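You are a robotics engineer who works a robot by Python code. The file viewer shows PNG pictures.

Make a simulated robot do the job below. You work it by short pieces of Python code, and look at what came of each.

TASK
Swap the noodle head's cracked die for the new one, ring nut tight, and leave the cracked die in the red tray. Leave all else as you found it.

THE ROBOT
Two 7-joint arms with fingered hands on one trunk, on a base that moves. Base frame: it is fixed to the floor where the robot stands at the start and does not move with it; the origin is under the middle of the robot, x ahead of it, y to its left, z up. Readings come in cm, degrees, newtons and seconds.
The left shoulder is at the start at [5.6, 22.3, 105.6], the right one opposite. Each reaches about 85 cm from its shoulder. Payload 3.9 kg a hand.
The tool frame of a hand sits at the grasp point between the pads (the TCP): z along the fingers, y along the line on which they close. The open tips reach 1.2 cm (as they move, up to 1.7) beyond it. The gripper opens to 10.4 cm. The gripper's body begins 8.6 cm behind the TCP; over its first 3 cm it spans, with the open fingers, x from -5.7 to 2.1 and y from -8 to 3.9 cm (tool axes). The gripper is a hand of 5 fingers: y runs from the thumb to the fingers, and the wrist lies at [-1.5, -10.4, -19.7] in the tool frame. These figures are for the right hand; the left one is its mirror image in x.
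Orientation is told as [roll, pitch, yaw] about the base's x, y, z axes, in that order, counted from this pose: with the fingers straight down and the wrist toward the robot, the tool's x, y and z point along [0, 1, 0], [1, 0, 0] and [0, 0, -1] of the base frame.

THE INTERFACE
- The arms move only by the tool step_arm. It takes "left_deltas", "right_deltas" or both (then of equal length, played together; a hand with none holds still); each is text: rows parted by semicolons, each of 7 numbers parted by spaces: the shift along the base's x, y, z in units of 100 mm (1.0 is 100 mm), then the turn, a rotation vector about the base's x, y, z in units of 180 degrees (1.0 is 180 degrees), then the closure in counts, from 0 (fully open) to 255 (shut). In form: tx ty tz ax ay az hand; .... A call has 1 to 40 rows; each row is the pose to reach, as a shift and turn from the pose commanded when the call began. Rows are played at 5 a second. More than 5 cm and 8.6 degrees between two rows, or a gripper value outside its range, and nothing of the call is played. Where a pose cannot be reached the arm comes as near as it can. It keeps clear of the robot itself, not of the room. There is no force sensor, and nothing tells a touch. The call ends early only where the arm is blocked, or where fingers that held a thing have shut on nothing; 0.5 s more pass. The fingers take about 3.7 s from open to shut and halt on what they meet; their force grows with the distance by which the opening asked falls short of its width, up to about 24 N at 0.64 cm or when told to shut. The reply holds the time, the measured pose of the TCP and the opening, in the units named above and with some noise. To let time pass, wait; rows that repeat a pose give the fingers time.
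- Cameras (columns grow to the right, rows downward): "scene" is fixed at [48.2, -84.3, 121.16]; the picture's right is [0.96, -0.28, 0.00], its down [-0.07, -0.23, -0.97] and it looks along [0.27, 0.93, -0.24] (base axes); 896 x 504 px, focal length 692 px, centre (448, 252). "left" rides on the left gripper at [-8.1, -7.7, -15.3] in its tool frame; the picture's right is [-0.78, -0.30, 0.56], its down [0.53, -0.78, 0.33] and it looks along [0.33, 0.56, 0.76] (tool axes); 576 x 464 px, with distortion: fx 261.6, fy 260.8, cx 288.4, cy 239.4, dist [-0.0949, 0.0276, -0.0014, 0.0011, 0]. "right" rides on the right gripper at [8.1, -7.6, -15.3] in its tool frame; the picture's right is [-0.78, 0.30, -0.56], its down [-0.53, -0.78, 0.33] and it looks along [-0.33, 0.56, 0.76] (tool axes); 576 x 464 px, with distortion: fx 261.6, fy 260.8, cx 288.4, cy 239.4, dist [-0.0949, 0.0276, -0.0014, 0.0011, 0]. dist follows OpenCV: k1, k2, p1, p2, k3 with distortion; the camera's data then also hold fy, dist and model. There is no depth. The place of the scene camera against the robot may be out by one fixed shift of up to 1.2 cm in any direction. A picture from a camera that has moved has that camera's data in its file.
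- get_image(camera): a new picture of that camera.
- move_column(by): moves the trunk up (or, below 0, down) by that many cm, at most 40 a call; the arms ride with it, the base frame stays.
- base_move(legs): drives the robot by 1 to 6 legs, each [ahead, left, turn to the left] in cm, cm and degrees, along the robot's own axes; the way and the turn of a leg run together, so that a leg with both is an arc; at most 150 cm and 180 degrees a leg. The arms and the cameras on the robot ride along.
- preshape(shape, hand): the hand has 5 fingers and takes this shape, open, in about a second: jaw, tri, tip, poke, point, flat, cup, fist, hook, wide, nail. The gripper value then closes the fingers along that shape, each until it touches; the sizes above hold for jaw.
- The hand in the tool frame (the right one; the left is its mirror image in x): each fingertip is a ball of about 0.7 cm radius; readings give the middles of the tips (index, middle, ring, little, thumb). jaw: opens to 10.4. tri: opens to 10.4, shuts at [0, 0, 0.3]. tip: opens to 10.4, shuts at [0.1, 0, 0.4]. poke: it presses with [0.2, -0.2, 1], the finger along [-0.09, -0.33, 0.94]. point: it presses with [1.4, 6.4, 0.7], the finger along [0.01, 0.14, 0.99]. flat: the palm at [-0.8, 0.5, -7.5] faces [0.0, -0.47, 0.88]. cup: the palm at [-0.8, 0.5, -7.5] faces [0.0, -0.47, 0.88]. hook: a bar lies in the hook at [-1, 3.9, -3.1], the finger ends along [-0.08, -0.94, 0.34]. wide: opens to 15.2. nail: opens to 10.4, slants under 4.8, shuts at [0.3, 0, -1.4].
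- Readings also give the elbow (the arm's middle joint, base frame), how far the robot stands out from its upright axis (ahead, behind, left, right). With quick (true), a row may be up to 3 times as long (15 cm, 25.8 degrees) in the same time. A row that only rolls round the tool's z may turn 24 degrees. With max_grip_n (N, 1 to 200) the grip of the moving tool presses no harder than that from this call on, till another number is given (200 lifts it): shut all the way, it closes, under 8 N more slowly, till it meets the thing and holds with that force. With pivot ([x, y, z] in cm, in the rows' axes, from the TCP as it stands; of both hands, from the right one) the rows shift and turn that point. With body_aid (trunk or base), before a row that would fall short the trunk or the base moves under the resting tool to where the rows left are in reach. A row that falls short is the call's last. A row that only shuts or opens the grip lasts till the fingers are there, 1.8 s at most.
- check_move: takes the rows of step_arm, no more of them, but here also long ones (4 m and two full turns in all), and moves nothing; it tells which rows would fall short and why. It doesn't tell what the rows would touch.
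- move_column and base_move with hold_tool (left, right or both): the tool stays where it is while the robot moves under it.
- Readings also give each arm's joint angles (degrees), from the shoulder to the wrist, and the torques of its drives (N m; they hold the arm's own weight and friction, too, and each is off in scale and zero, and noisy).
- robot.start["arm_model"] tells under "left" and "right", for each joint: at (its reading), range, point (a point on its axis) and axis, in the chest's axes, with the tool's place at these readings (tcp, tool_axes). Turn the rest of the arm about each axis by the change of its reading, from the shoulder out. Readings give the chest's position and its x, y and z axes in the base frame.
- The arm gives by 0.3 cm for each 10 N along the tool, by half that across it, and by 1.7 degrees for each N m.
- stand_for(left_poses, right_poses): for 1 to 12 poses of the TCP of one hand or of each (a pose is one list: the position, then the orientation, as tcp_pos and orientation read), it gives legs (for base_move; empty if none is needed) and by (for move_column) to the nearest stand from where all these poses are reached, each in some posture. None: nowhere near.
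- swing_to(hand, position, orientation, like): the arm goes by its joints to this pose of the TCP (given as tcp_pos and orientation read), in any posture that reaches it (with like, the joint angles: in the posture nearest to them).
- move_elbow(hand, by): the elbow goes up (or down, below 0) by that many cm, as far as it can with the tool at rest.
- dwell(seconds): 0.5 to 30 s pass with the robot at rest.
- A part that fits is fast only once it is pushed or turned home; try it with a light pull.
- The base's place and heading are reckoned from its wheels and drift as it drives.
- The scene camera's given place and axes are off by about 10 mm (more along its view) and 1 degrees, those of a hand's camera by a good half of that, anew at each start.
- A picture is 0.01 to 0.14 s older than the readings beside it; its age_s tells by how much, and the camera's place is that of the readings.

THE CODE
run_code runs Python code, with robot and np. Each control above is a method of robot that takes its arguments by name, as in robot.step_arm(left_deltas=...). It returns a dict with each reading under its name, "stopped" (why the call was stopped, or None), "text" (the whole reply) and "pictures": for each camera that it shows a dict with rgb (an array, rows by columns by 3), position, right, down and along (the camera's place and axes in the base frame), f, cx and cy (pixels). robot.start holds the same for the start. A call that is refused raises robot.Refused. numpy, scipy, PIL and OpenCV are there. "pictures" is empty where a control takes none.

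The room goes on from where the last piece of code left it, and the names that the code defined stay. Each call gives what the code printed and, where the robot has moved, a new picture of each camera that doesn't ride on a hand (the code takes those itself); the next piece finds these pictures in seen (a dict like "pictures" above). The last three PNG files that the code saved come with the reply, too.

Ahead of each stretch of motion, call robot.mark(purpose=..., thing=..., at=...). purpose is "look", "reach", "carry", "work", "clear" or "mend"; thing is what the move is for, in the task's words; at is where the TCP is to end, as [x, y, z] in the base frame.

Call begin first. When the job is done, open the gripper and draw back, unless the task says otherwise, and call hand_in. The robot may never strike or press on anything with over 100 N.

Request:
begin()

```text
The code runs in /workdir/runs/start0.
time: 0.0
left_tcp_pos: [57.61, 13.95, 115.42]
left_orientation: [0.1, 0.1, 0.0]
left_finger_gap: 10.37
left_shape: jaw
left_fingertips: [[-0.66, 5.76, 0.3], [1.08, 5.89, 0.35], [2.85, 5.94, 0.06], [4.23, 5.71, -1.84], [-0.01, -5.83, 0.17]]
left_joint angles: [113.2, 23.5, -53.1, 78.6, 62.2, -110.3, 43.1]
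left_joint torques: [16.2, 0.12, 5.63, -0.72, -0.3, 0.65, 0.1]
left_elbow: [35.08, 34.0, 114.17]
right_tcp_pos: [39.73, -30.68, 109.53]
right_orientation: [0.1, 0.1, 0.0]
right_finger_gap: 10.38
right_shape: jaw
right_fingertips: [[0.59, 5.85, 0.3], [-1.18, 5.92, 0.37], [-2.81, 5.89, 0.0], [-4.34, 5.73, -1.94], [-0.04, -5.83, 0.28]]
right_joint angles: [99.8, 64.0, -35.8, 120.5, -93.3, 115.2, -131.6]
right_joint torques: [13.59, 0.01, 6.33, -3.24, -0.66, -0.67, 0.04]
right_elbow: [20.68, -51.18, 107.39]
trunk travel left (down, up): [-18.0, 21.2]
robot x, y, heading: [0.3, 0.04, -0.1]
stands out: [65.2, 42.2, 41.9, 59.2]
chest position: [1.73, -0.12, 106.18]
chest axes: [[0.9869, 0.0002, -0.1615], [0.0, 1.0, 0.001], [0.1615, -0.001, 0.9869]]
at 0 s; pictures: scene
```

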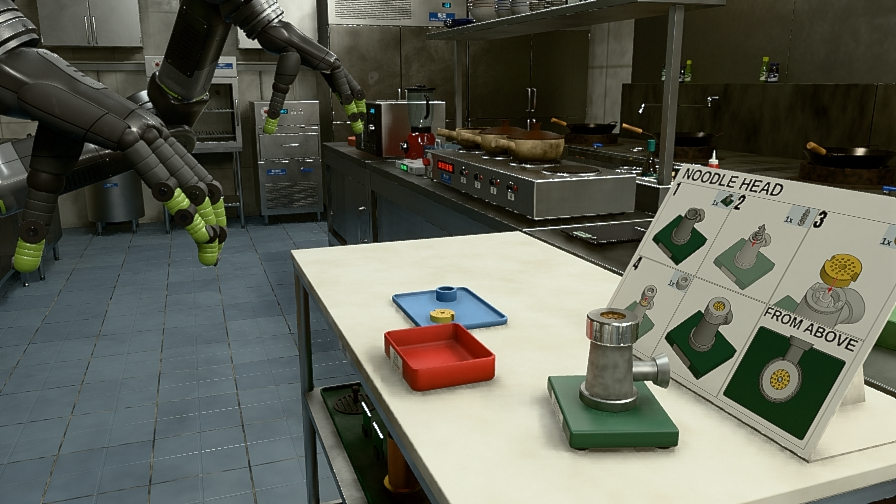

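```python
from PIL import Image
import json
print(robot.start.keys())
print(robot.start['arm_model'])
def save(p,name,crop=None,s=1):
    im=Image.fromarray(np.asarray(p['rgb']).astype(np.uint8))
    if crop: im=im.crop(crop)
    if s!=1: im=im.resize((int(im.width*s),int(im.height*s)),Image.LANCZOS)
    im.save(name)
S=robot.get_image(camera='scene')['pictures']['scene']
print({k:v for k,v in S.items() if k!='rgb'})
L=robot.get_image(camera='left')['pictures']['left']
R=robot.get_image(camera='right')['pictures']['right']
print({k:v for k,v in L.items() if k!='rgb'})
print({k:v for k,v in R.items() if k!='rgb'})
save(S,'a.png',(530,150,896,480),3.5)
save(L,'l.png',None,2);save(R,'r.png',None,2)
```

```text
dict_keys(['stopped', 'text', 'time', 'left_tcp_pos', 'left_orientation', 'left_finger_gap', 'left_shape', 'left_fingertips', 'left_joint angles', 'left_joint torques', 'left_elbow', 'right_tcp_pos', 'right_orientation', 'right_finger_gap', 'right_shape', 'right_fingertips', 'right_joint angles', 'right_joint torques', 'right_elbow', 'trunk travel left (down, up)', 'robot x, y, heading', 'stands out', 'chest position', 'chest axes', 'pictures', 'arm_model'])
{'left': {'at': [113.16, 23.51, -53.13, 78.58, 62.25, -110.33, 43.05], 'range': [[-66.0, 170.0], [-23.0, 147.0], [-147.0, 147.0], [2.0, 144.0], [-164.0, 164.0], [-115.0, 115.0], [-172.0, 172.0]], 'point': [[3.8, 15.46, 0.02], [3.8, 22.41, 0.02], [12.08, 26.33, 3.57], [31.51, 34.02, 13.23], [35.28, 28.9, 20.79], [39.84, 15.76, 35.93], [43.82, 15.75, 32.13]], 'axis': [[-0.0002, -1.0, 0.001], [-0.395, 0.001, 0.9187], [-0.8425, -0.3991, -0.3619], [0.5358, -0.5509, -0.6399], [-0.2217, 0.6394, -0.7362], [-0.4715, -0.7312, -0.4931], [-0.7233, 0.0008, 0.6905]], 'slides': [False, False, False, False, False, False, False],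 'tcp': [53.35, 14.24, 18.16], 'tool_axes': [[0.0002, 1.0, -0.001], [0.9868, 0.0, 0.1621], [0.1621, -0.001, -0.9868]]}, 'right': {'at': [99.83, 64.01, -35.78, 120.48, -93.29, 115.22, -131.61], 'range': [[-66.0, 170.0], [-23.0, 147.0], [-147.0, 147.0], [2.0, 144.0], [-164.0, 164.0], [-115.0, 115.0], [-172.0, 172.0]], 'point': [[3.79, -15.25, 0.05], [3.79, -22.2, 0.06], [8.03, -31.04, 0.81], [18.68, -51.13, 4.34], [20.84, -45.87, 12.42], [23.04, -31.94, 27.39], [27.02, -31.94, 23.59]], 'axis': [[-0.0002, -1.0, 0.001], [0.1725, -0.001, -0.985], [0.4315, -0.8988, 0.0765], [-0.8192, -0.355, 0.4505], [0.1066, 0.6775, 0.7278], [-0.5155, 0.6636, -0.5422], [0.7238, -0.0015, -0.6901]], 'slides': [False, False, False, False, False, False, False], 'tcp': [36.55, -30.47, 9.62], 'tool_axes': [[0.0007, 1.0, -0.0015], [0.9867, -0.0004, 0.1627], [0.1627, -0.0016, -0.9867]]}}
{'position': array([ 48.2 , -84.3 , 121.16]), 'right': array([ 0.9592, -0.2828,  0.    ]), 'down': array([-0.0667, -0.2262, -0.9718]), 'along': array([ 0.2748,  0.9321, -0.2358]), 'f': 692.4, 'cx': 448.0, 'cy': 252.0, 'age_s': 0.054}
{'position': array([ 50.06,   5.9 , 130.52]), 'right': array([-0.2965, -0.7765, -0.5561]), 'down': array([-0.7774,  0.5344, -0.3317]), 'along': array([ 0.5548,  0.3339, -0.7621]), 'f': 261.6, 'cx': 288.4, 'cy': 239.4, 'fy': 260.8, 'dist': array([-0.0949,  0.0276, -0.0014,  0.0011,  0.    ]), 'model': 'radial', 'age_s': 0.039}
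{'position': array([ 32.05, -22.51, 124.9 ]), 'right': array([ 0.2953, -0.7768,  0.5562]), 'down': array([-0.7768, -0.5342, -0.3336]), 'along': array([ 0.5563, -0.3335, -0.7612]), 'f': 261.6, 'cx': 288.4, 'cy': 239.4, 'fy': 260.8, 'dist': array([-0.0949,  0.0276, -0.0014,  0.0011,  0.    ]), 'model': 'radial', 'age_s': 0.04}
at 0 s; pictures: a.png, l.png, r.png
```

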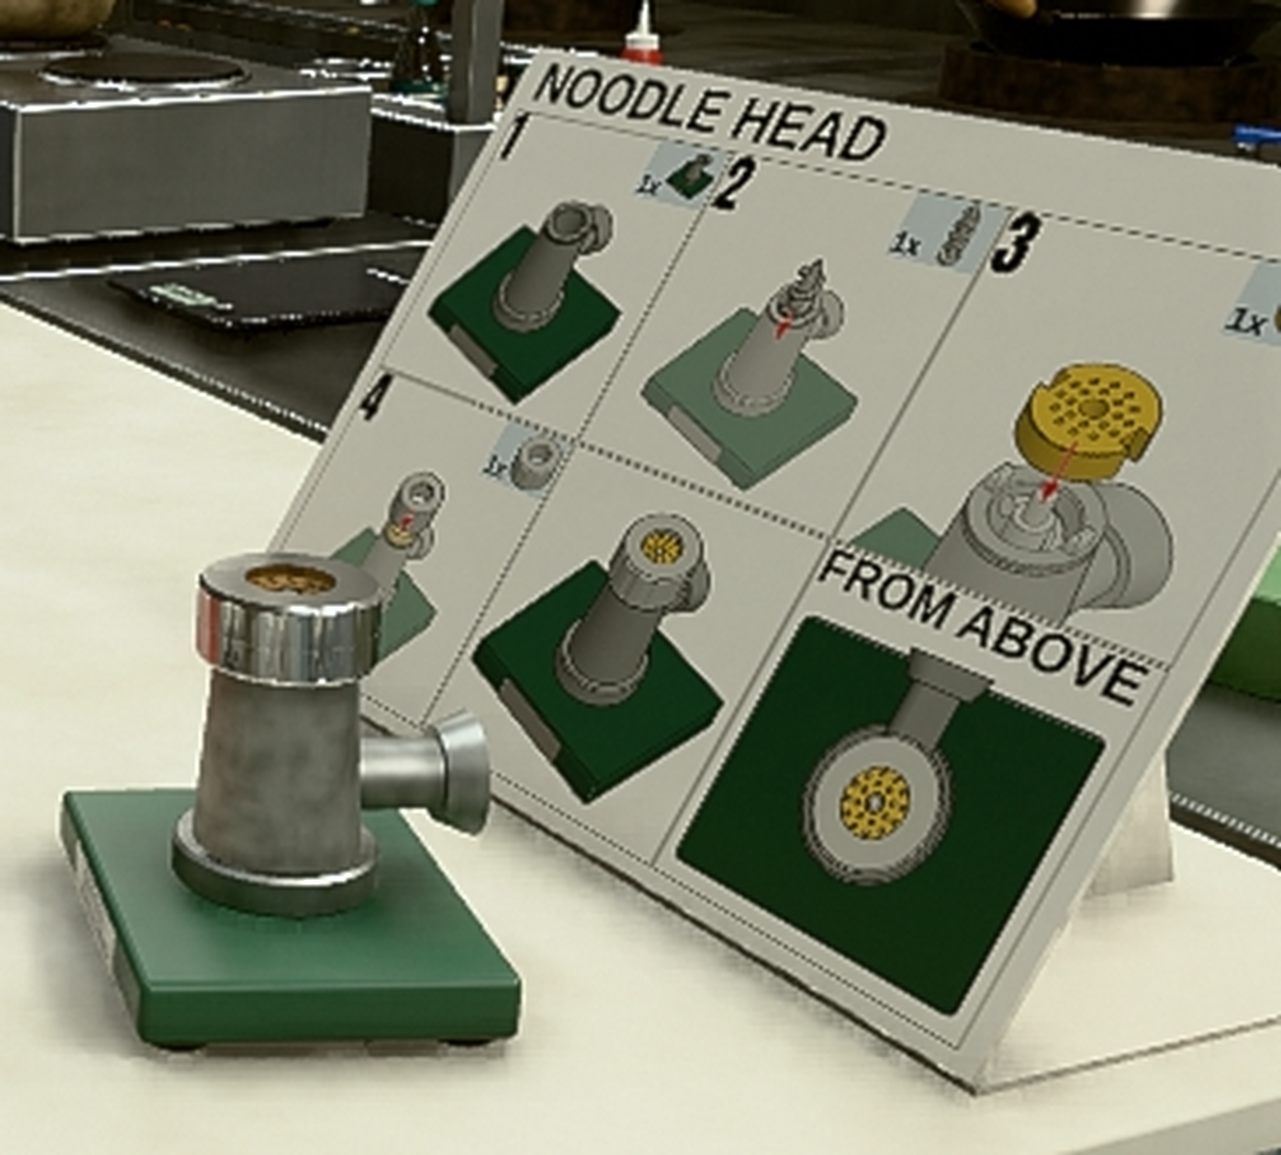

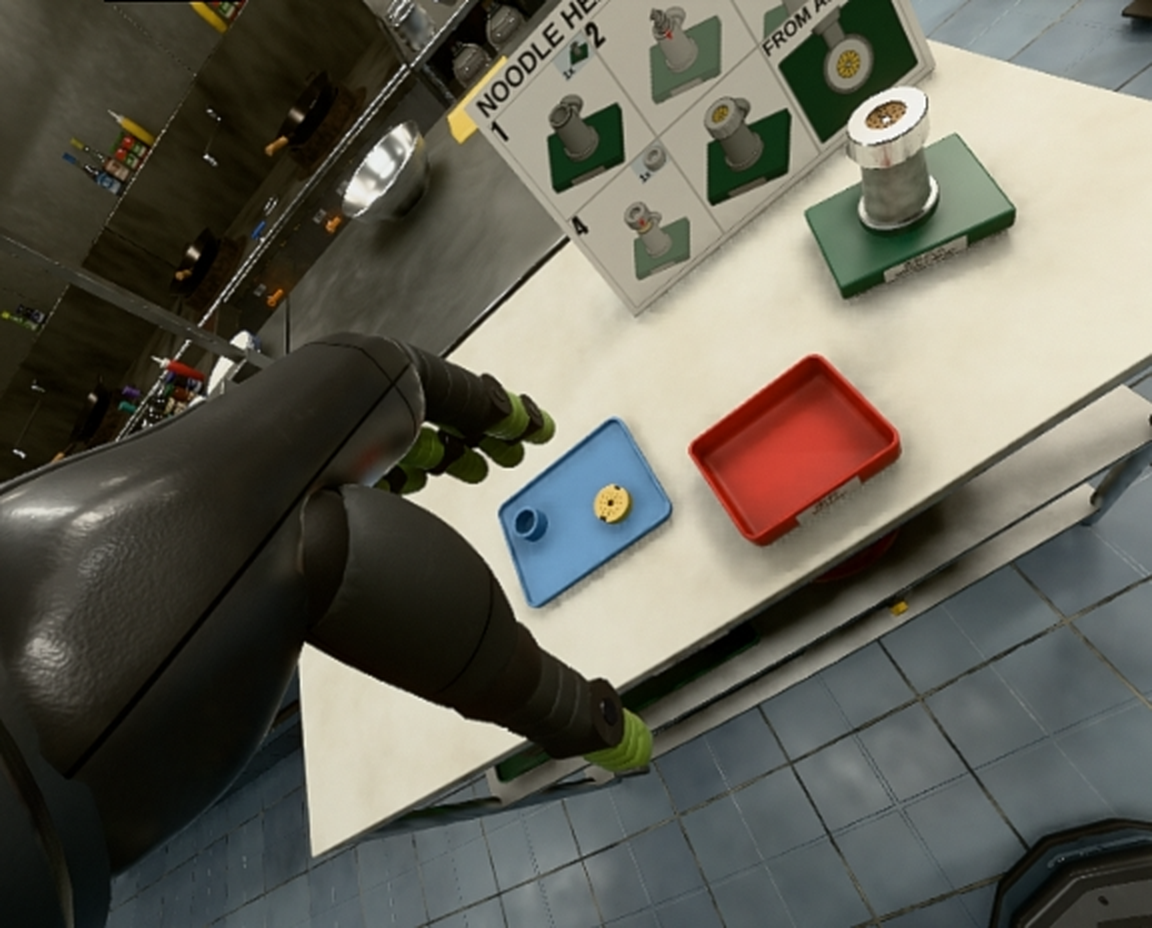

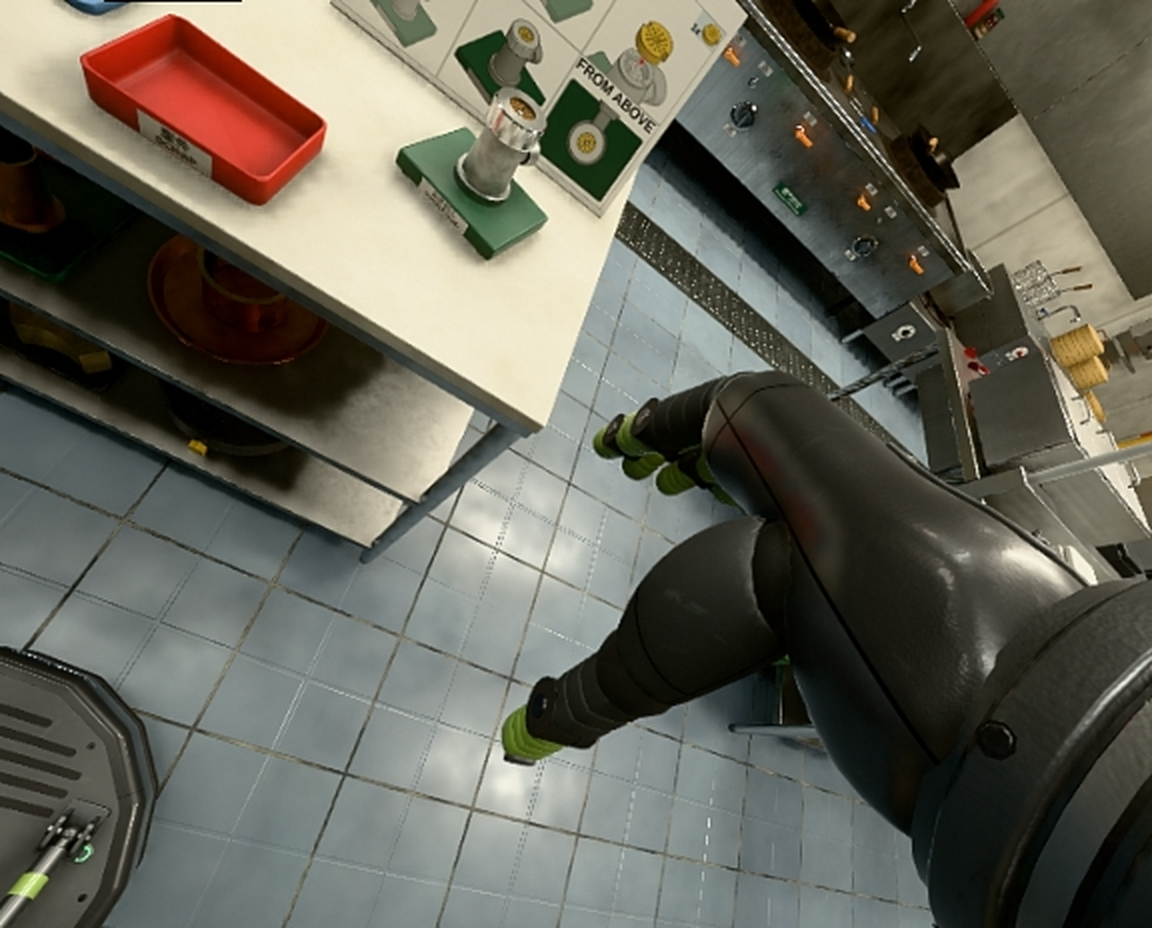

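```python
save(S,'a.png',(370,270,530,400),7)
save(L,'l.png',(235,195,355,315),8);save(S,'r.png',(790,235,890,335),10)
```

```text
at 0 s; pictures: a.png, l.png, r.png
```

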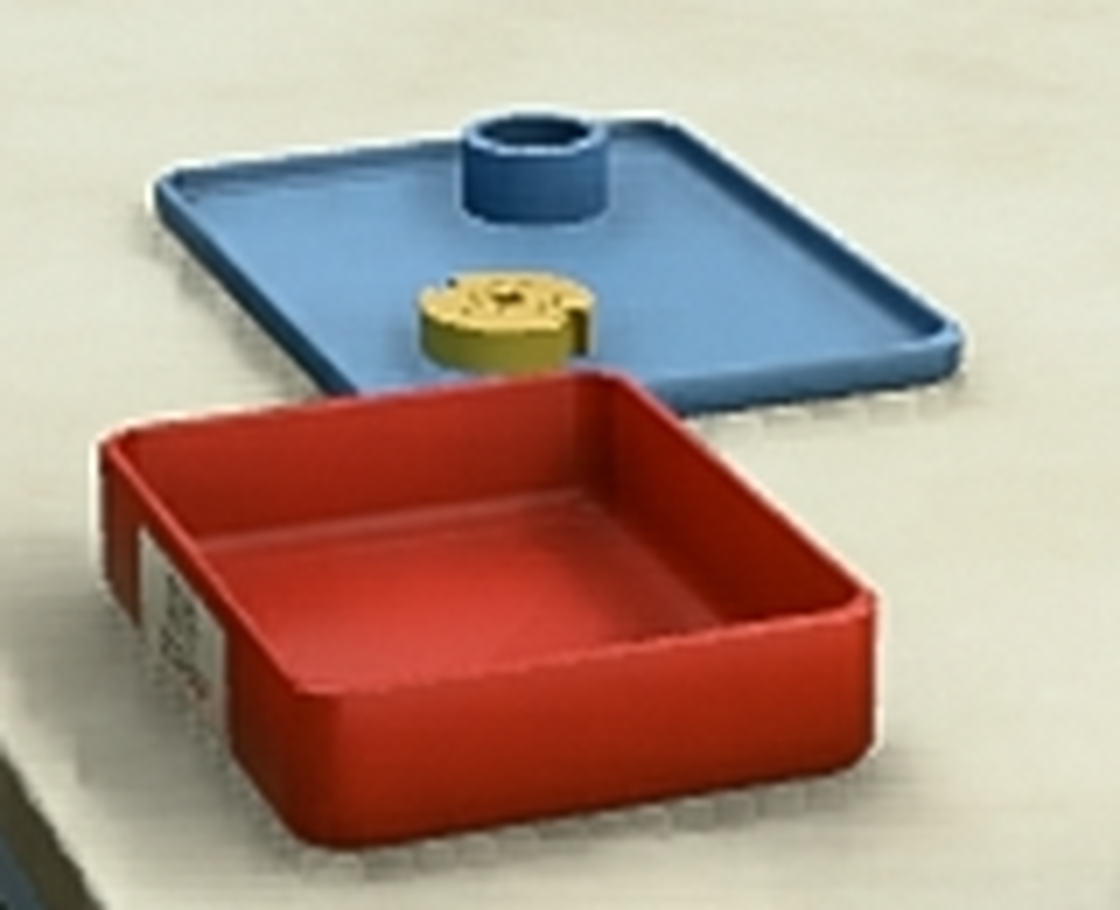

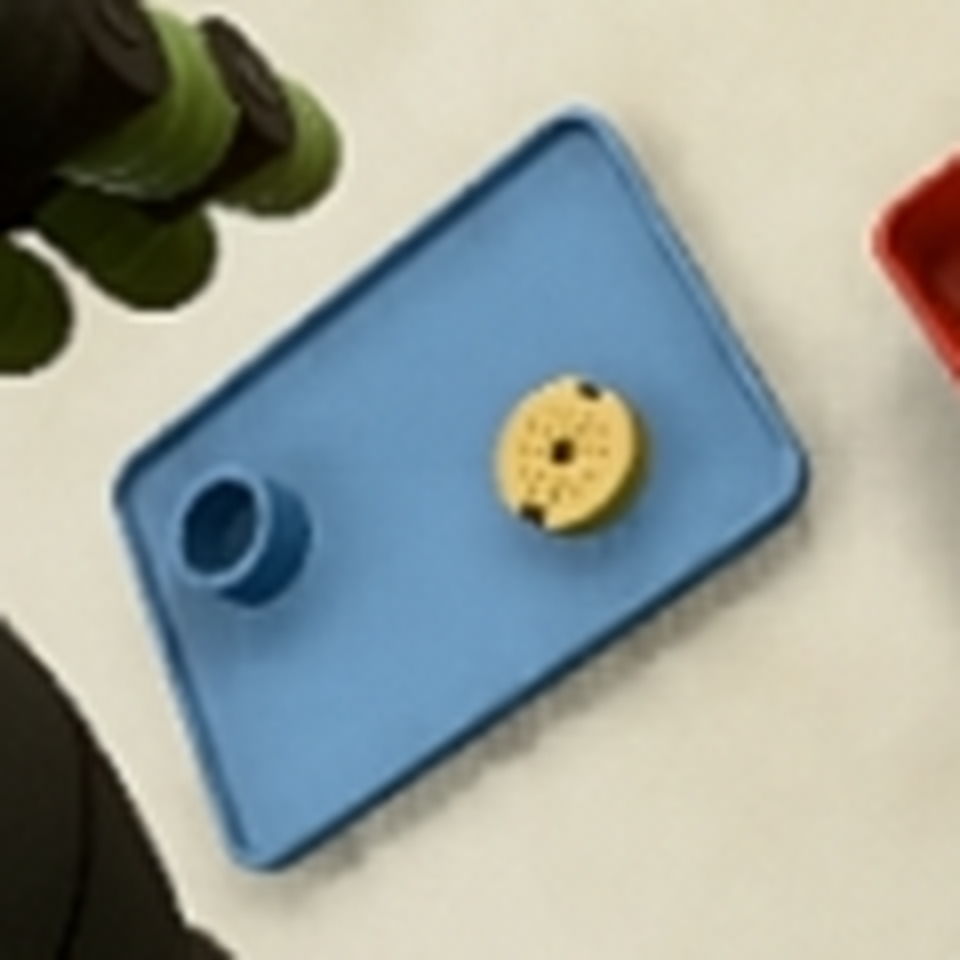

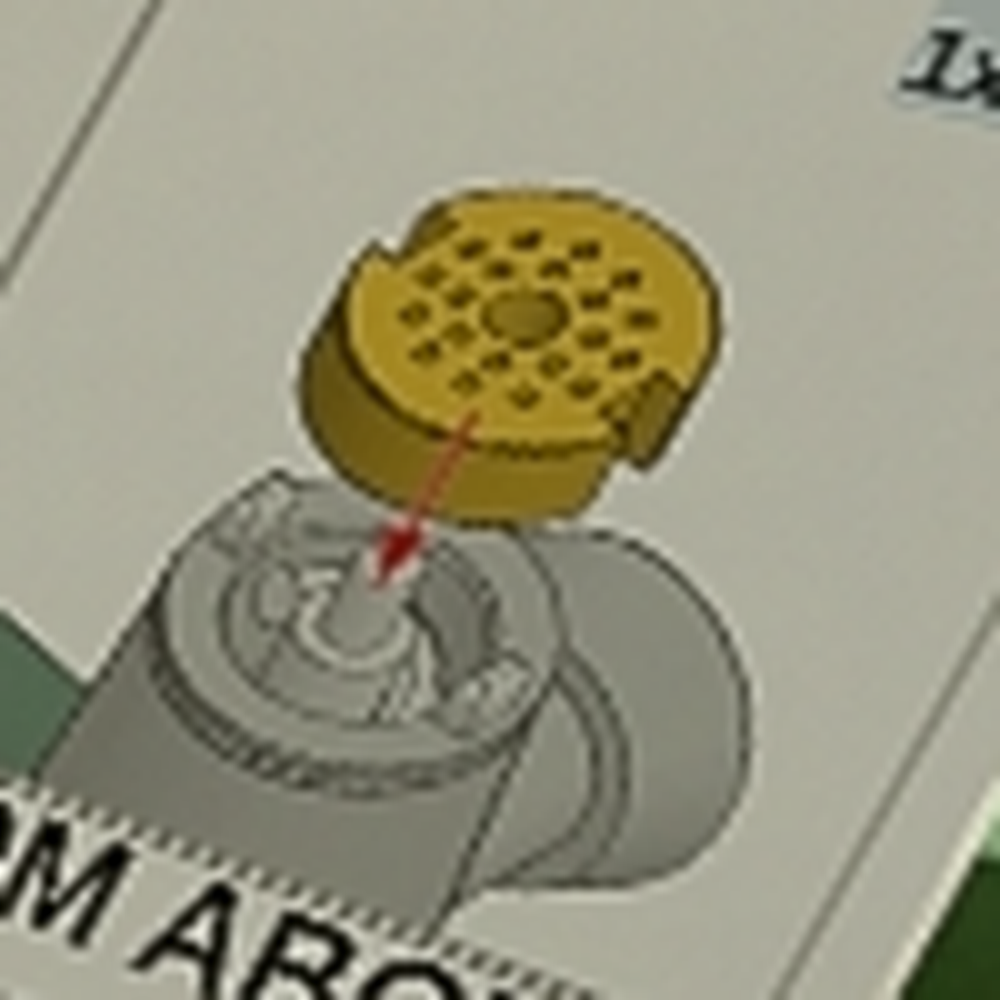

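```python
save(S,'a.png',(540,295,690,460),6)
save(L,'l.png',(395,30,515,160),8);save(R,'r.png',(190,30,290,140),9)
```

```text
at 0 s; pictures: a.png, l.png, r.png
```

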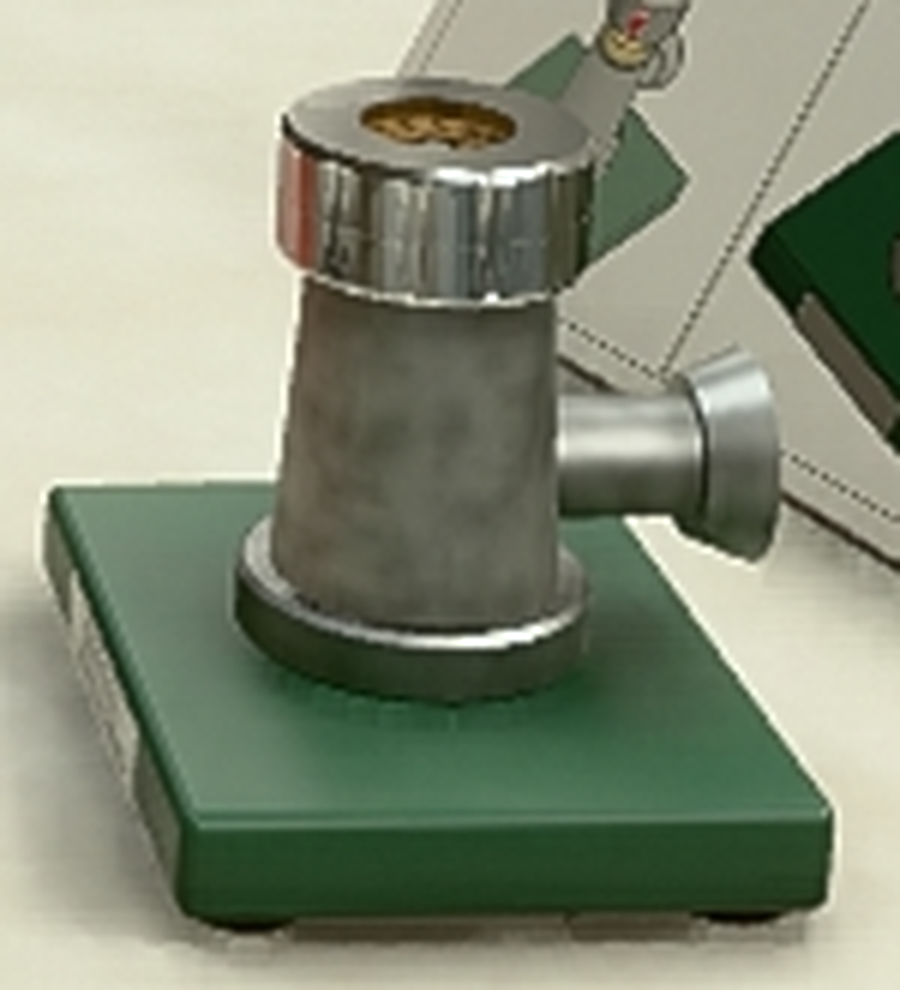

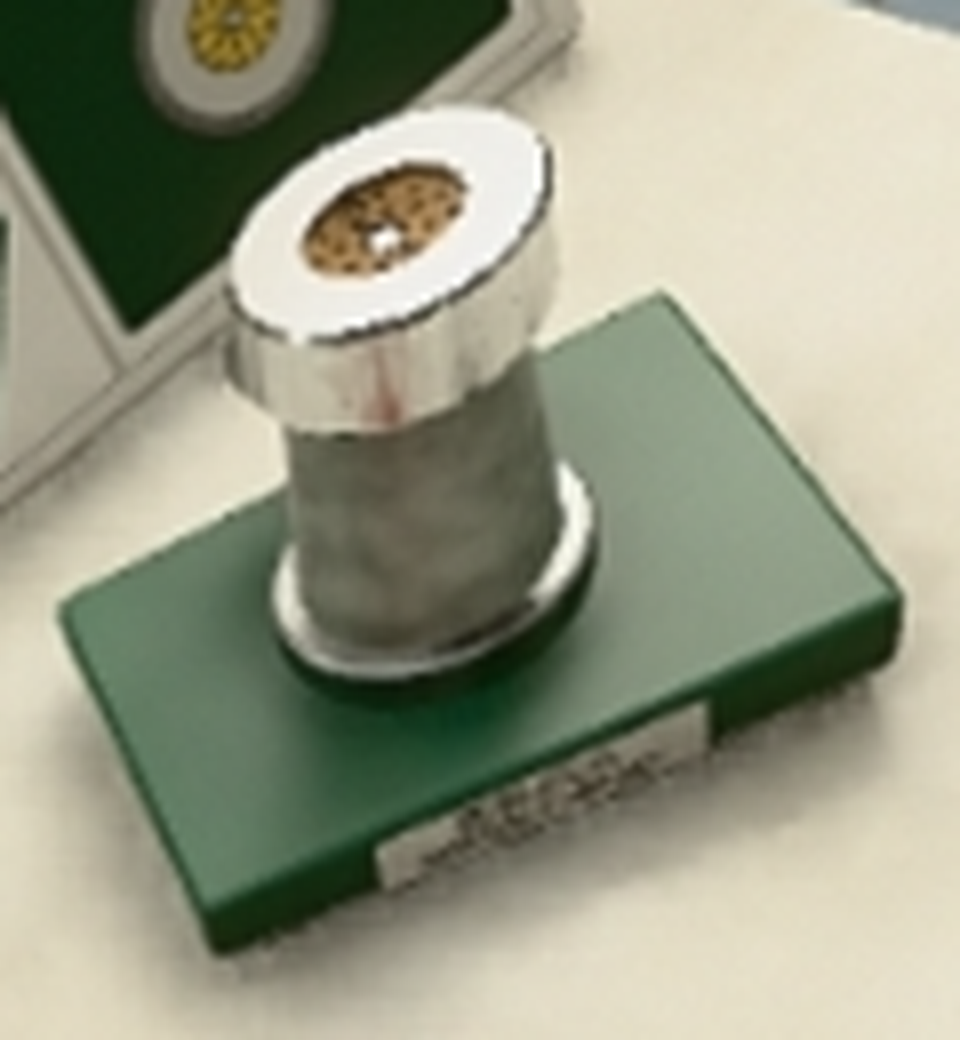

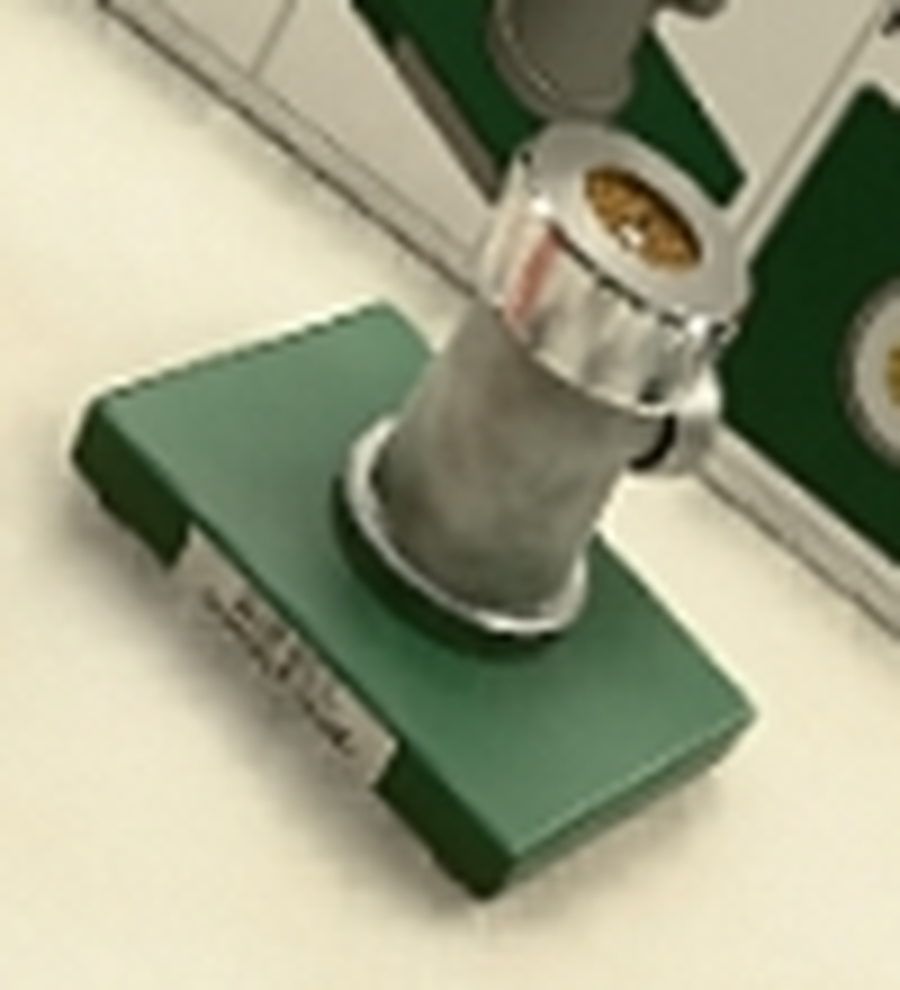

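```python
import cv2
from scipy.spatial.transform import Rotation as Rot
from scipy.optimize import least_squares
def Kd(p):
    K=np.array([[p['f'],0,p['cx']],[0,p.get('fy',p['f']),p['cy']],[0,0,1.]])
    return K,np.array(p.get('dist',np.zeros(5)),float)
def Rc(p):
    M=np.array([p['right'],p['down'],p['along']],float); U,_,V=np.linalg.svd(M); return U@V
def ray(p,uv):
    K,d=Kd(p); x=cv2.undistortPointsIter(np.array([[uv]],float),K,d,None,None,(3,100,1e-9))[0,0] if hasattr(cv2,'undistortPointsIter') else cv2.undistortPoints(np.array([[uv]],float),K,d)[0,0]
    v=Rc(p).T@np.array([x[0],x[1],1]); return np.array(p['position'],float),v/np.linalg.norm(v)
def proj(p,X):
    X=np.atleast_2d(np.array(X,float)); K,d=Kd(p); c=(X-p['position'])@Rc(p).T
    return cv2.projectPoints(c,np.zeros(3),np.zeros(3),K,d)[0][:,0]
def tri(obs):
    A=np.zeros((3,3));b=np.zeros(3)
    for p,uv in obs:
        o,v=ray(p,uv);M=np.eye(3)-np.outer(v,v);A+=M;b+=M@o
    X=np.linalg.solve(A,b); return X,[np.round(proj(p,X)[0]-uv,1) for p,uv in obs]
def onz(p,uv,z):
    o,v=ray(p,uv); return o+v*(z-o[2])/v[2]
def c(o,s,u): return np.array([o[0]+u[0]/s-.5,o[1]+u[1]/s-.5])
np.set_printoptions(precision=2,suppress=True,linewidth=150)
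cs=lambda *u:c((540,295),6,u); cl=lambda *u:c((395,30),8,u); cr=lambda *u:c((190,30),9,u)
cs2=lambda *u:c((370,270),7,u); cl2=lambda *u:c((235,195),8,u); h=lambda *u:c((0,0),2,u); one=lambda *u:c((0,0),1,u)
F={'g--':{'S':cs(190,822),'L':cl(903,595),'R':cr(512,857)},
'g+-':{'S':cs(830,812),'L':cl(662,292),'R':cr(757,712)},
'g-+':{'S':cs(52,490),'L':cl(208,915),'R':cr(97,400)},
'g++':{'L':cl(60,612),'R':cr(385,303)},
'nut':{'S':cs(437,123),'L':cl(387,220),'R':cr(641,217)},
'die':{'S':cs2(508,299),'L':cl2(563,452)},
'cup':{'S':cs2(535,132),'L':cl2(220,527)},
'b-+':{'S':cs2(152,180),'L':cl2(245,875)},
'b++':{'S':cs2(665,115),'L':cl2(110,482)},
'b+-':{'S':cs2(965,330),'L':cl2(580,100)},
'r-+':{'S':cs2(100,440),'L':h(757,547),'R':h(80,55)},
'r++':{'S':cs2(610,368),'L':h(688,447),'R':h(175,13)},
'r+-':{'S':cs2(878,600),'L':h(815,353),'R':h(328,123)},
'r--':{'S':cs2(305,695),'L':h(902,440),'R':h(260,182)},
't-+':{'S':one(292,251),'L':h(313,857)},
't+-':{'L':h(932,40)},
}
P0={'S':S,'L':L,'R':R}
for k,o in F.items():
    if len(o)>1: print(k,*tri([(P0[n],uv) for n,uv in o.items()]))
```

```text
g-- [ 80.75 -21.48  84.59] [array([-0.8, -5.2]), array([-4. ,  3.1]), array([2.5, 3.4])]
g+- [ 92.23 -24.38  84.57] [array([-1.2, -5.4]), array([-3.6,  3. ]), array([2.2, 3.4])]
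g-+ [84.52 -7.17 84.52] [array([-0.5, -3.8]), array([-2.2,  1.5]), array([1.9, 3.5])]
g++ [93.72 -9.71 86.43] [array([0.1, 1.1]), array([ 0.8, -0.4])]
nut [ 88.28 -15.7   95.39] [array([-1.6, -4.4]), array([-3.5,  4. ]), array([3. , 3.6])]
die [79.1  23.83 83.34] [array([ 0.4, -0.3]), array([0.2, 0.3])]
cup [82.97 34.7  84.16] [array([ 0.5, -0.3]), array([0.2, 0.4])]
b-+ [73.3  38.23 82.61] [array([ 0.5, -0.3]), array([0.2, 0.4])]
b++ [87.94 39.05 82.93] [array([ 0.1, -0.1]), array([0. , 0.1])]
b+- [89.2  19.11 83.14] [array([ 0.5, -0.4]), array([0.2, 0.4])]
r-+ [66.42 12.15 85.58] [array([-1.5, -3. ]), array([-2.5, -2.3]), array([1.7, 6.6])]
r++ [78.34 13.39 85.41] [array([-0.4, -1.8]), array([-1.1,  1.5]), array([3.3, 3.2])]
r+- [79.25 -1.3  85.62] [array([-0.6, -2.6]), array([-1.8,  1.4]), array([2.3, 2.9])]
r-- [67.62 -2.17 85.46] [array([-0.3, -3.2]), array([-2.2,  1.4]), array([2.7, 3.5])]
t-+ [58.   86.58 81.07] [array([-0.7,  0.1]), array([-0.1, -0.7])]
at 0 s; pictures: none, as the robot has not moved
```

```python
from PIL import ImageDraw
R0=np.array([[0,1,0],[1,0,0],[0,0,-1.]]).T
def Rtool(o): return Rot.from_euler('xyz',o,degrees=True).as_matrix()@R0
def tips(st,hand):
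    return np.array(st[hand+'_tcp_pos'])+np.array(st[hand+'_fingertips'])@Rtool(st[hand+'_orientation']).T
def over(p,name,pts=(),crop=None,s=1,lines=(),grid=0,gamma=1):
    a=np.asarray(p['rgb']).astype(float)
    if gamma!=1: a=255*(a/255)**gamma
    im=Image.fromarray(np.clip(a,0,255).astype(np.uint8))
    if crop is None: crop=(0,0,im.width,im.height)
    crop=tuple(int(x) for x in crop)
    im=im.crop(crop); im=im.resize((int(im.width*s),int(im.height*s)),Image.BICUBIC); d=ImageDraw.Draw(im)
    T=lambda uv:((uv[0]+.5-crop[0])*s,(uv[1]+.5-crop[1])*s)
    if len(pts):
        for uv in proj(p,pts):
            x,y=T(uv); d.line([x-6,y,x+6,y],fill=(255,0,255)); d.line([x,y-6,x,y+6],fill=(255,0,255))
    for l in lines:
        d.line([T(uv) for uv in proj(p,l)],fill=(0,255,255),width=1)
    if name: im.save(name)
    return im
st0=robot.start
tl,tr=tips(st0,'left'),tips(st0,'right')
over(S,'a.png',np.vstack([tl,tr]),(0,80,400,290),3.5)
over(L,'l.png',tl,(180,170,350,400),4.5)
over(R,'r.png',tr,(230,170,400,400),4.5)
print(onz(R,h(545,427),82),onz(R,h(0,92),82),onz(L,h(932,40),82),onz(L,h(1151,355),82),onz(L,h(313,857),82))
for z in (10,20,30): print(z,onz(R,h(157,790),z),onz(R,h(125,695),z),onz(R,h(30,650),z),onz(L,h(1000,880),z),onz(L,h(1060,832),z))
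print('sheet',tri([(S,one(809,462)),(L,h(935,72)),(R,h(600,216))]),tri([(S,one(682,164)),(L,h(466,108))]),onz(L,h(637,315),82))
```

```text
[ 66.74 -35.49  82.  ] [62.57 15.49 82.  ] [108.57 -34.3   82.  ] [ 64.71 -20.37  82.  ] [57.68 85.04 82.  ]
10 [ 16.05 -22.55  10.  ] [ 26.66 -10.11  10.  ] [27.54  5.03 10.  ] [22.02 13.88 10.  ] [25.79  2.1  10.  ]
20 [ 17.44 -22.55  20.  ] [ 27.13 -11.19  20.  ] [27.94  2.63 20.  ] [24.35 13.22 20.  ] [27.81  2.42 20.  ]
30 [ 18.84 -22.55  30.  ] [ 27.6  -12.27  30.  ] [28.33  0.23 30.  ] [26.68 12.55 30.  ] [29.82  2.73 30.  ]
sheet (array([104.23, -30.5 ,  82.19]), [array([-3.6, -6. ]), array([-4.6,  1.7]), array([1.8, 4.5])]) (array([115.74,  11.92, 108.97]), [array([ 0.6, -1.4]), array([0.7, 1. ])]) [101.88  10.95  82.  ]
at 0 s; pictures: a.png, l.png, r.png
```

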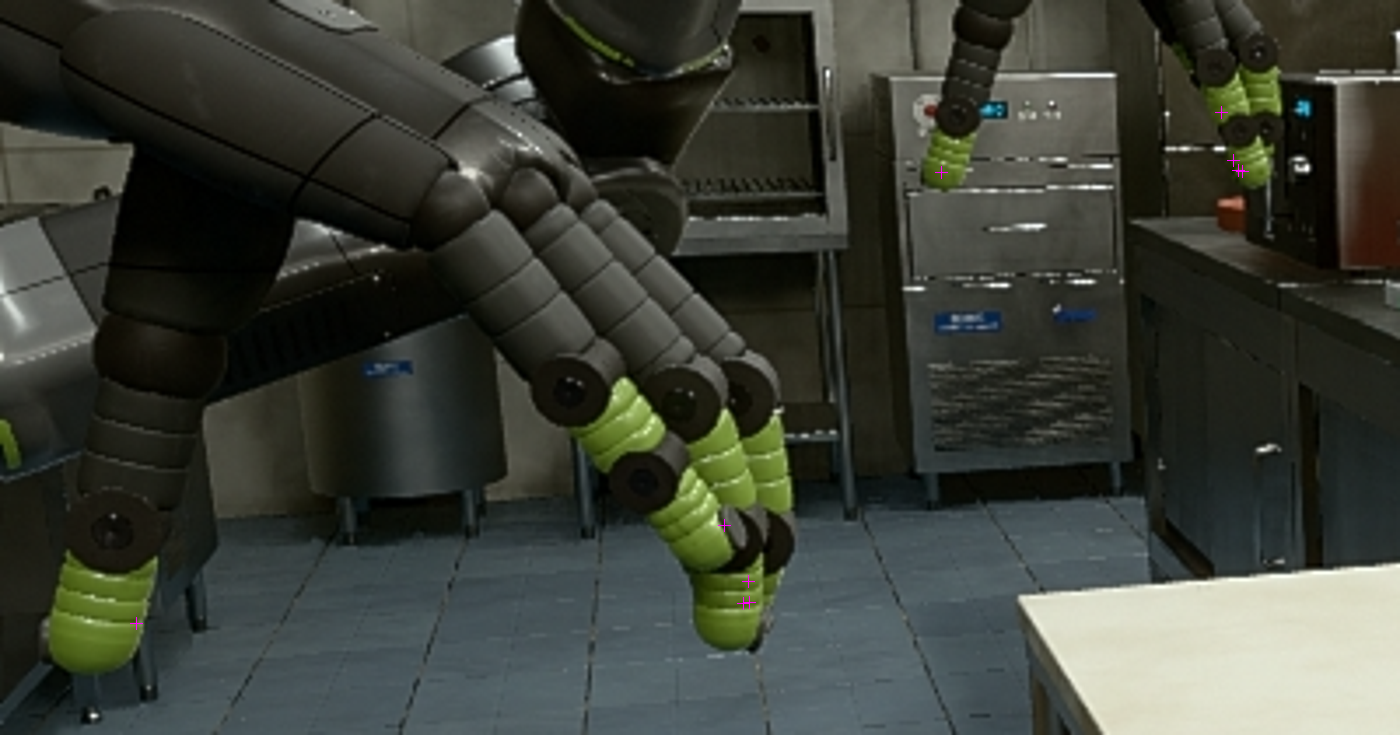

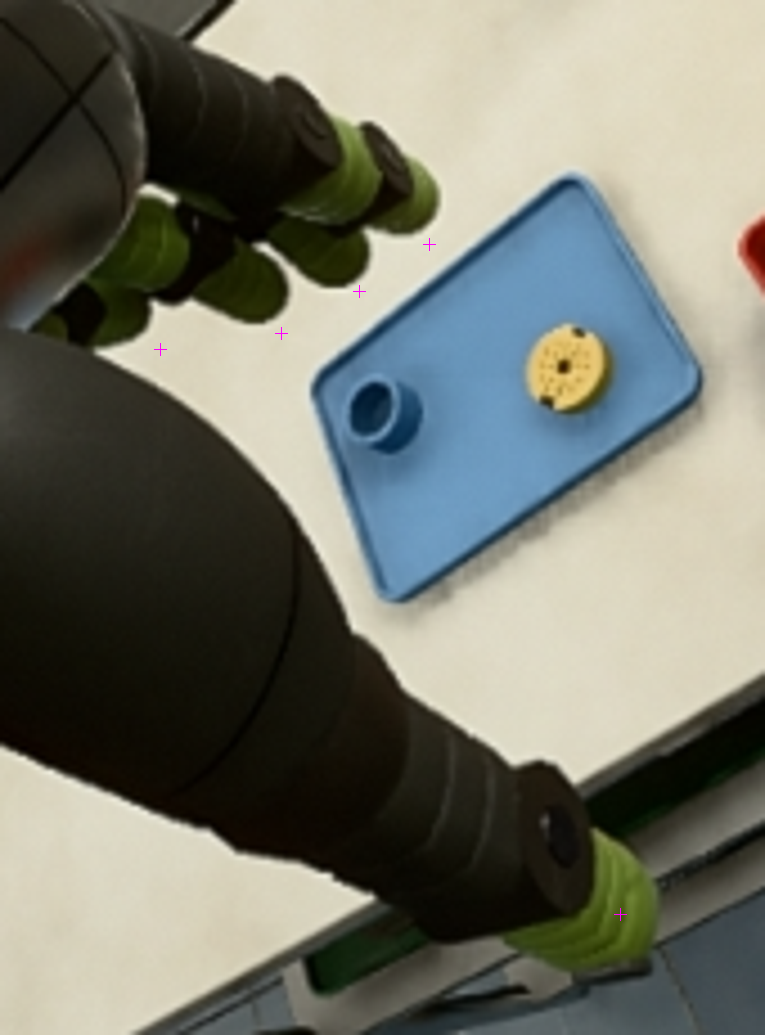

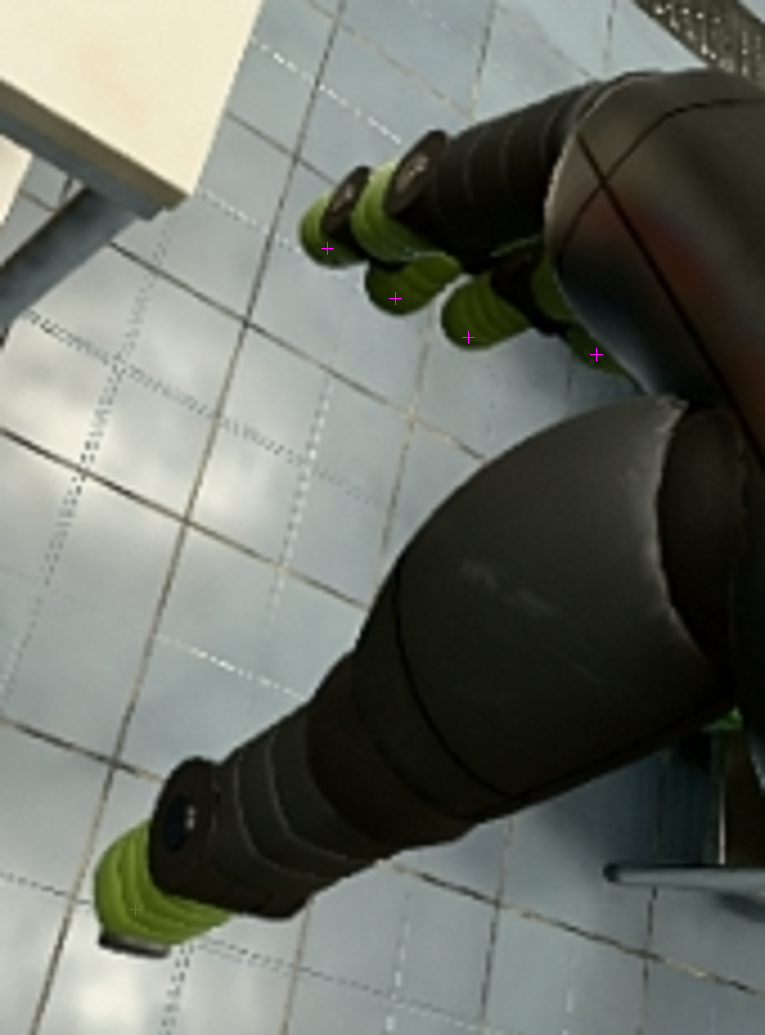

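```python
AM=robot.start['arm_model']
def fk(hand,q,full=False):
    m=AM[hand]; Rr=np.eye(3); t=np.zeros(3); P=[];A=[]
    for i in range(7):
        p=np.array(m['point'][i]);a=np.array(m['axis'][i]);a=a/np.linalg.norm(a)
        P.append(Rr@p+t);A.append(Rr@a)
        Ri=cv2.Rodrigues(a*np.radians(q[i]-m['at'][i]))[0]
        t=Rr@(p-Ri@p)+t; Rr=Rr@Ri
    x=Rr@np.array(m['tcp'])+t; M=Rr@np.array(m['tool_axes']).T
    return (x,M,np.array(P),np.array(A)) if full else (x,M)
def chest(st): return np.array(st['chest position']),np.array(st['chest axes']).T
cp,cR=chest(st0)
for hd in ('left','right'):
    x,M,P,A=fk(hd,st0[hd+'_joint angles'],True); print(cp+cR@x,(cR@M).T, (P-x)@M, A[-1]@M)
def ik(hand,pos,M,q0,ch,it=60,center=0.0):
    cp,cR=ch; pt=cR.T@(np.array(pos)-cp); Mt=cR.T@M; q=np.array(q0,float); rg=np.array(AM[hand]['range']); lo,hi=rg[:,0]+1,rg[:,1]-1
    for k in range(it):
        x,Mc,P,A=fk(hand,q,True)
        e=np.r_[pt-x,20*Rot.from_matrix(Mt@Mc.T).as_rotvec()]
        if np.linalg.norm(e)<0.02 and k>3: break
        J=np.vstack([np.cross(A,x-P).T,20*A.T]); w=np.ones(7)
        for _ in range(3):
            Jw=J*w; Ji=Jw.T@np.linalg.inv(Jw@Jw.T+0.5*np.eye(6)); dq=Ji@e
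            if k<it//2:
                u=(q-(lo+hi)/2)/((hi-lo)/2); g=-center*u**5*w; dq+=g-Ji@(Jw@g)
            bad=((q>=hi-1e-6)&(dq>0))|((q<=lo+1e-6)&(dq<0))
            if not bad.any(): break
            w[bad]=0
        dq=np.degrees(dq); dq*=min(1,15/max(1e-9,abs(dq).max())); q=np.clip(q+dq,lo,hi)
    return q,np.linalg.norm(e)
print(robot.stand_for(right_poses=[[88.3,-15.7,94.5,0,0,y] for y in (-30,0,45,90,120)],left_poses=[[88.3,-15.7,95,0,0,-45],[79,24,83,0,0,0],[73,5,84,0,0,-20]])['text'])
print(robot.stand_for(right_poses=[[88.3,-15.7,94.5,0,0,y] for y in (-45,0,45,90,135)],left_poses=[[88.3,-15.7,95,0,0,-45],[79,24,83,0,0,0],[73,5,84,0,0,-20]])['text'])
```

```text
[ 57.32  14.1  115.56] [[-0.  1. -0.]
 [ 1.  0.  0.]
 [ 0. -0. -1.]] [[  1.28 -51.86   9.82]
 [  8.23 -51.86   9.81]
 [ 12.14 -43.1    7.65]
 [ 19.8  -22.35   1.28]
 [ 14.67 -17.4   -5.55]
 [  1.5  -10.45 -19.73]
 [  1.49  -7.14 -15.33]] [-0.  -0.6 -0.8]
[ 39.36 -30.58 109.71] [[ 0.  1. -0.]
 [ 1. -0.  0.]
 [ 0. -0. -1.]] [[ 15.21 -33.89   4.07]
 [  8.26 -33.89   4.07]
 [ -0.58 -29.58   4.04]
 [-20.67 -18.49   2.33]
 [-15.42 -15.04  -5.3 ]
 [ -1.51 -10.44 -19.73]
 [ -1.5   -7.13 -15.33]] [0.  0.6 0.8]
legs: [[37.5, -30.0, 0.0], [0.0, 0.0, 15.0]]
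by: -10.0
legs: [[37.5, -30.0, 0.0], [0.0, 0.0, 30.0]]
by: 0.0
at 0 s; pictures: scene
```

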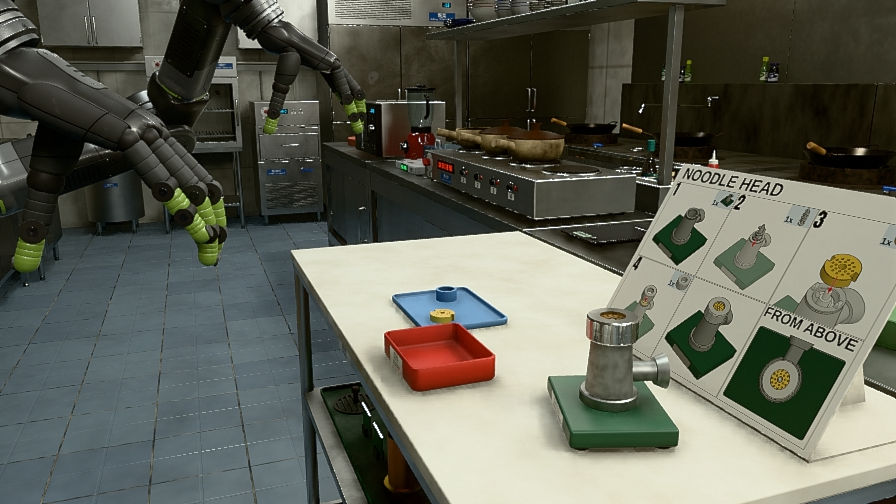

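```python
def chest_at(bx,by,hd,dz=0):
    Rz=Rot.from_euler('z',hd,degrees=True).as_matrix()
    return np.array([bx,by,dz])+Rz@(cp-np.array([.3,0,0])),Rz@cR
def yawrange(hand,pos,ch,q0,y0,step=10):
    q,e=ik(hand,pos,Rtool([0,0,y0]),q0,ch,80,.2)
    if e>.3: return None
    out=[]
    for sg in (-1,1):
        qq=q.copy();y=y0
        while abs(y-y0)<220:
            q2,e=ik(hand,pos,Rtool([0,0,y+sg*step]),qq,ch,20,.05)
            if e>.3:break
            qq=q2;y+=sg*step
        out.append((y,np.round(qq).astype(int).tolist()))
    return out
import time
t=time.time()
qr0=st0['right_joint angles'];ql0=st0['left_joint angles']
for b in [(30,-15,4,0),(30,-5,4,0),(30,-15,4,10),(30,-5,4,10),(30,-10,4,18),(30,5,4,10)]:
    ch=chest_at(*b)
    print(b);print('  R',yawrange('right',[88.3,-15.7,94.5],ch,qr0,20))
    print('  L',yawrange('left',[88.3,-15.7,94.5],ch,ql0,-30))
    print('  Ldie',yawrange('left',[79,24,83],ch,ql0,0))
print(time.time()-t)
```

```text
(30, -15, 4, 0)
  R [(-100, [120, -15, -130, 34, -65, 114, -41]), (50, [97, 29, -71, 87, -100, 72, -169])]
  L [(-110, [100, -5, -60, 30, 101, -98, -75]), (80, [113, -22, -101, 31, 79, -114, 121])]
  Ldie [(-180, [107, 35, -114, 54, 115, -114, -167]), (150, [116, 33, -129, 67, 110, -106, 171])]
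(30, -5, 4, 0)
  R [(-120, [123, -2, -136, 44, -55, 114, -27]), (40, [92, 42, -64, 95, -103, 76, -165])]
  L [(-100, [104, -20, -58, 14, 96, -88, -69]), (30, [104, -20, -78, 49, 50, -102, 88])]
  Ldie [(-200, [106, 28, -109, 67, 111, -114, -167]), (140, [124, 16, -144, 75, 126, -94, 171])]
(30, -15, 4, 10)
  R [(-110, [105, -16, -121, 26, -76, 114, -31]), (50, [89, 31, -77, 89, -107, 61, -167])]
  L [(-120, [95, -12, -65, 14, 100, -97, -96]), (80, [96, -20, -86, 35, 54, -114, 125])]
  Ldie [(-180, [87, 34, -91, 48, 94, -114, -169]), (150, [87, 36, -92, 61, 80, -114, 171])]
(30, -5, 4, 10)
  R [(-150, [108, -6, -146, 26, -38, 114, -7]), (40, [81, 44, -67, 97, -111, 66, -165])]
  L [(-100, [92, -16, -63, 24, 95, -81, -69]), (30, [91, -19, -78, 52, 37, -99, 91])]
  Ldie [(-200, [88, 27, -95, 61, 93, -113, -168]), (120, [87, 30, -95, 79, 73, -114, 166])]
(30, -10, 4, 18)
  R [(-130, [92, -15, -114, 10, -83, 114, -23]), (50, [88, 38, -91, 90, -104, 46, -171])]
  L [(-110, [88, -18, -65, 7, 98, -84, -93]), (50, [79, -19, -74, 47, 25, -103, 103])]
  Ldie [(-180, [78, 25, -88, 41, 90, -107, -168]), (140, [71, 28, -76, 60, 60, -114, 167])]
(30, 5, 4, 10)
  R [(-200, [107, 16, -130, 30, -33, 111, 33]), (30, [74, 55, -59, 100, -111, 67, -165])]
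  L [(-70, [97, -22, -88, 29, 103, -56, -28]), (-20, [92, -22, -81, 47, 51, -68, 48])]
  Ldie [(-220, [89, 15, -97, 66, 90, -113, -171]), (110, [89, 18, -98, 79, 75, -114, 168])]
0.7909367084503174
at 0 s; pictures: none, as the robot has not moved
```

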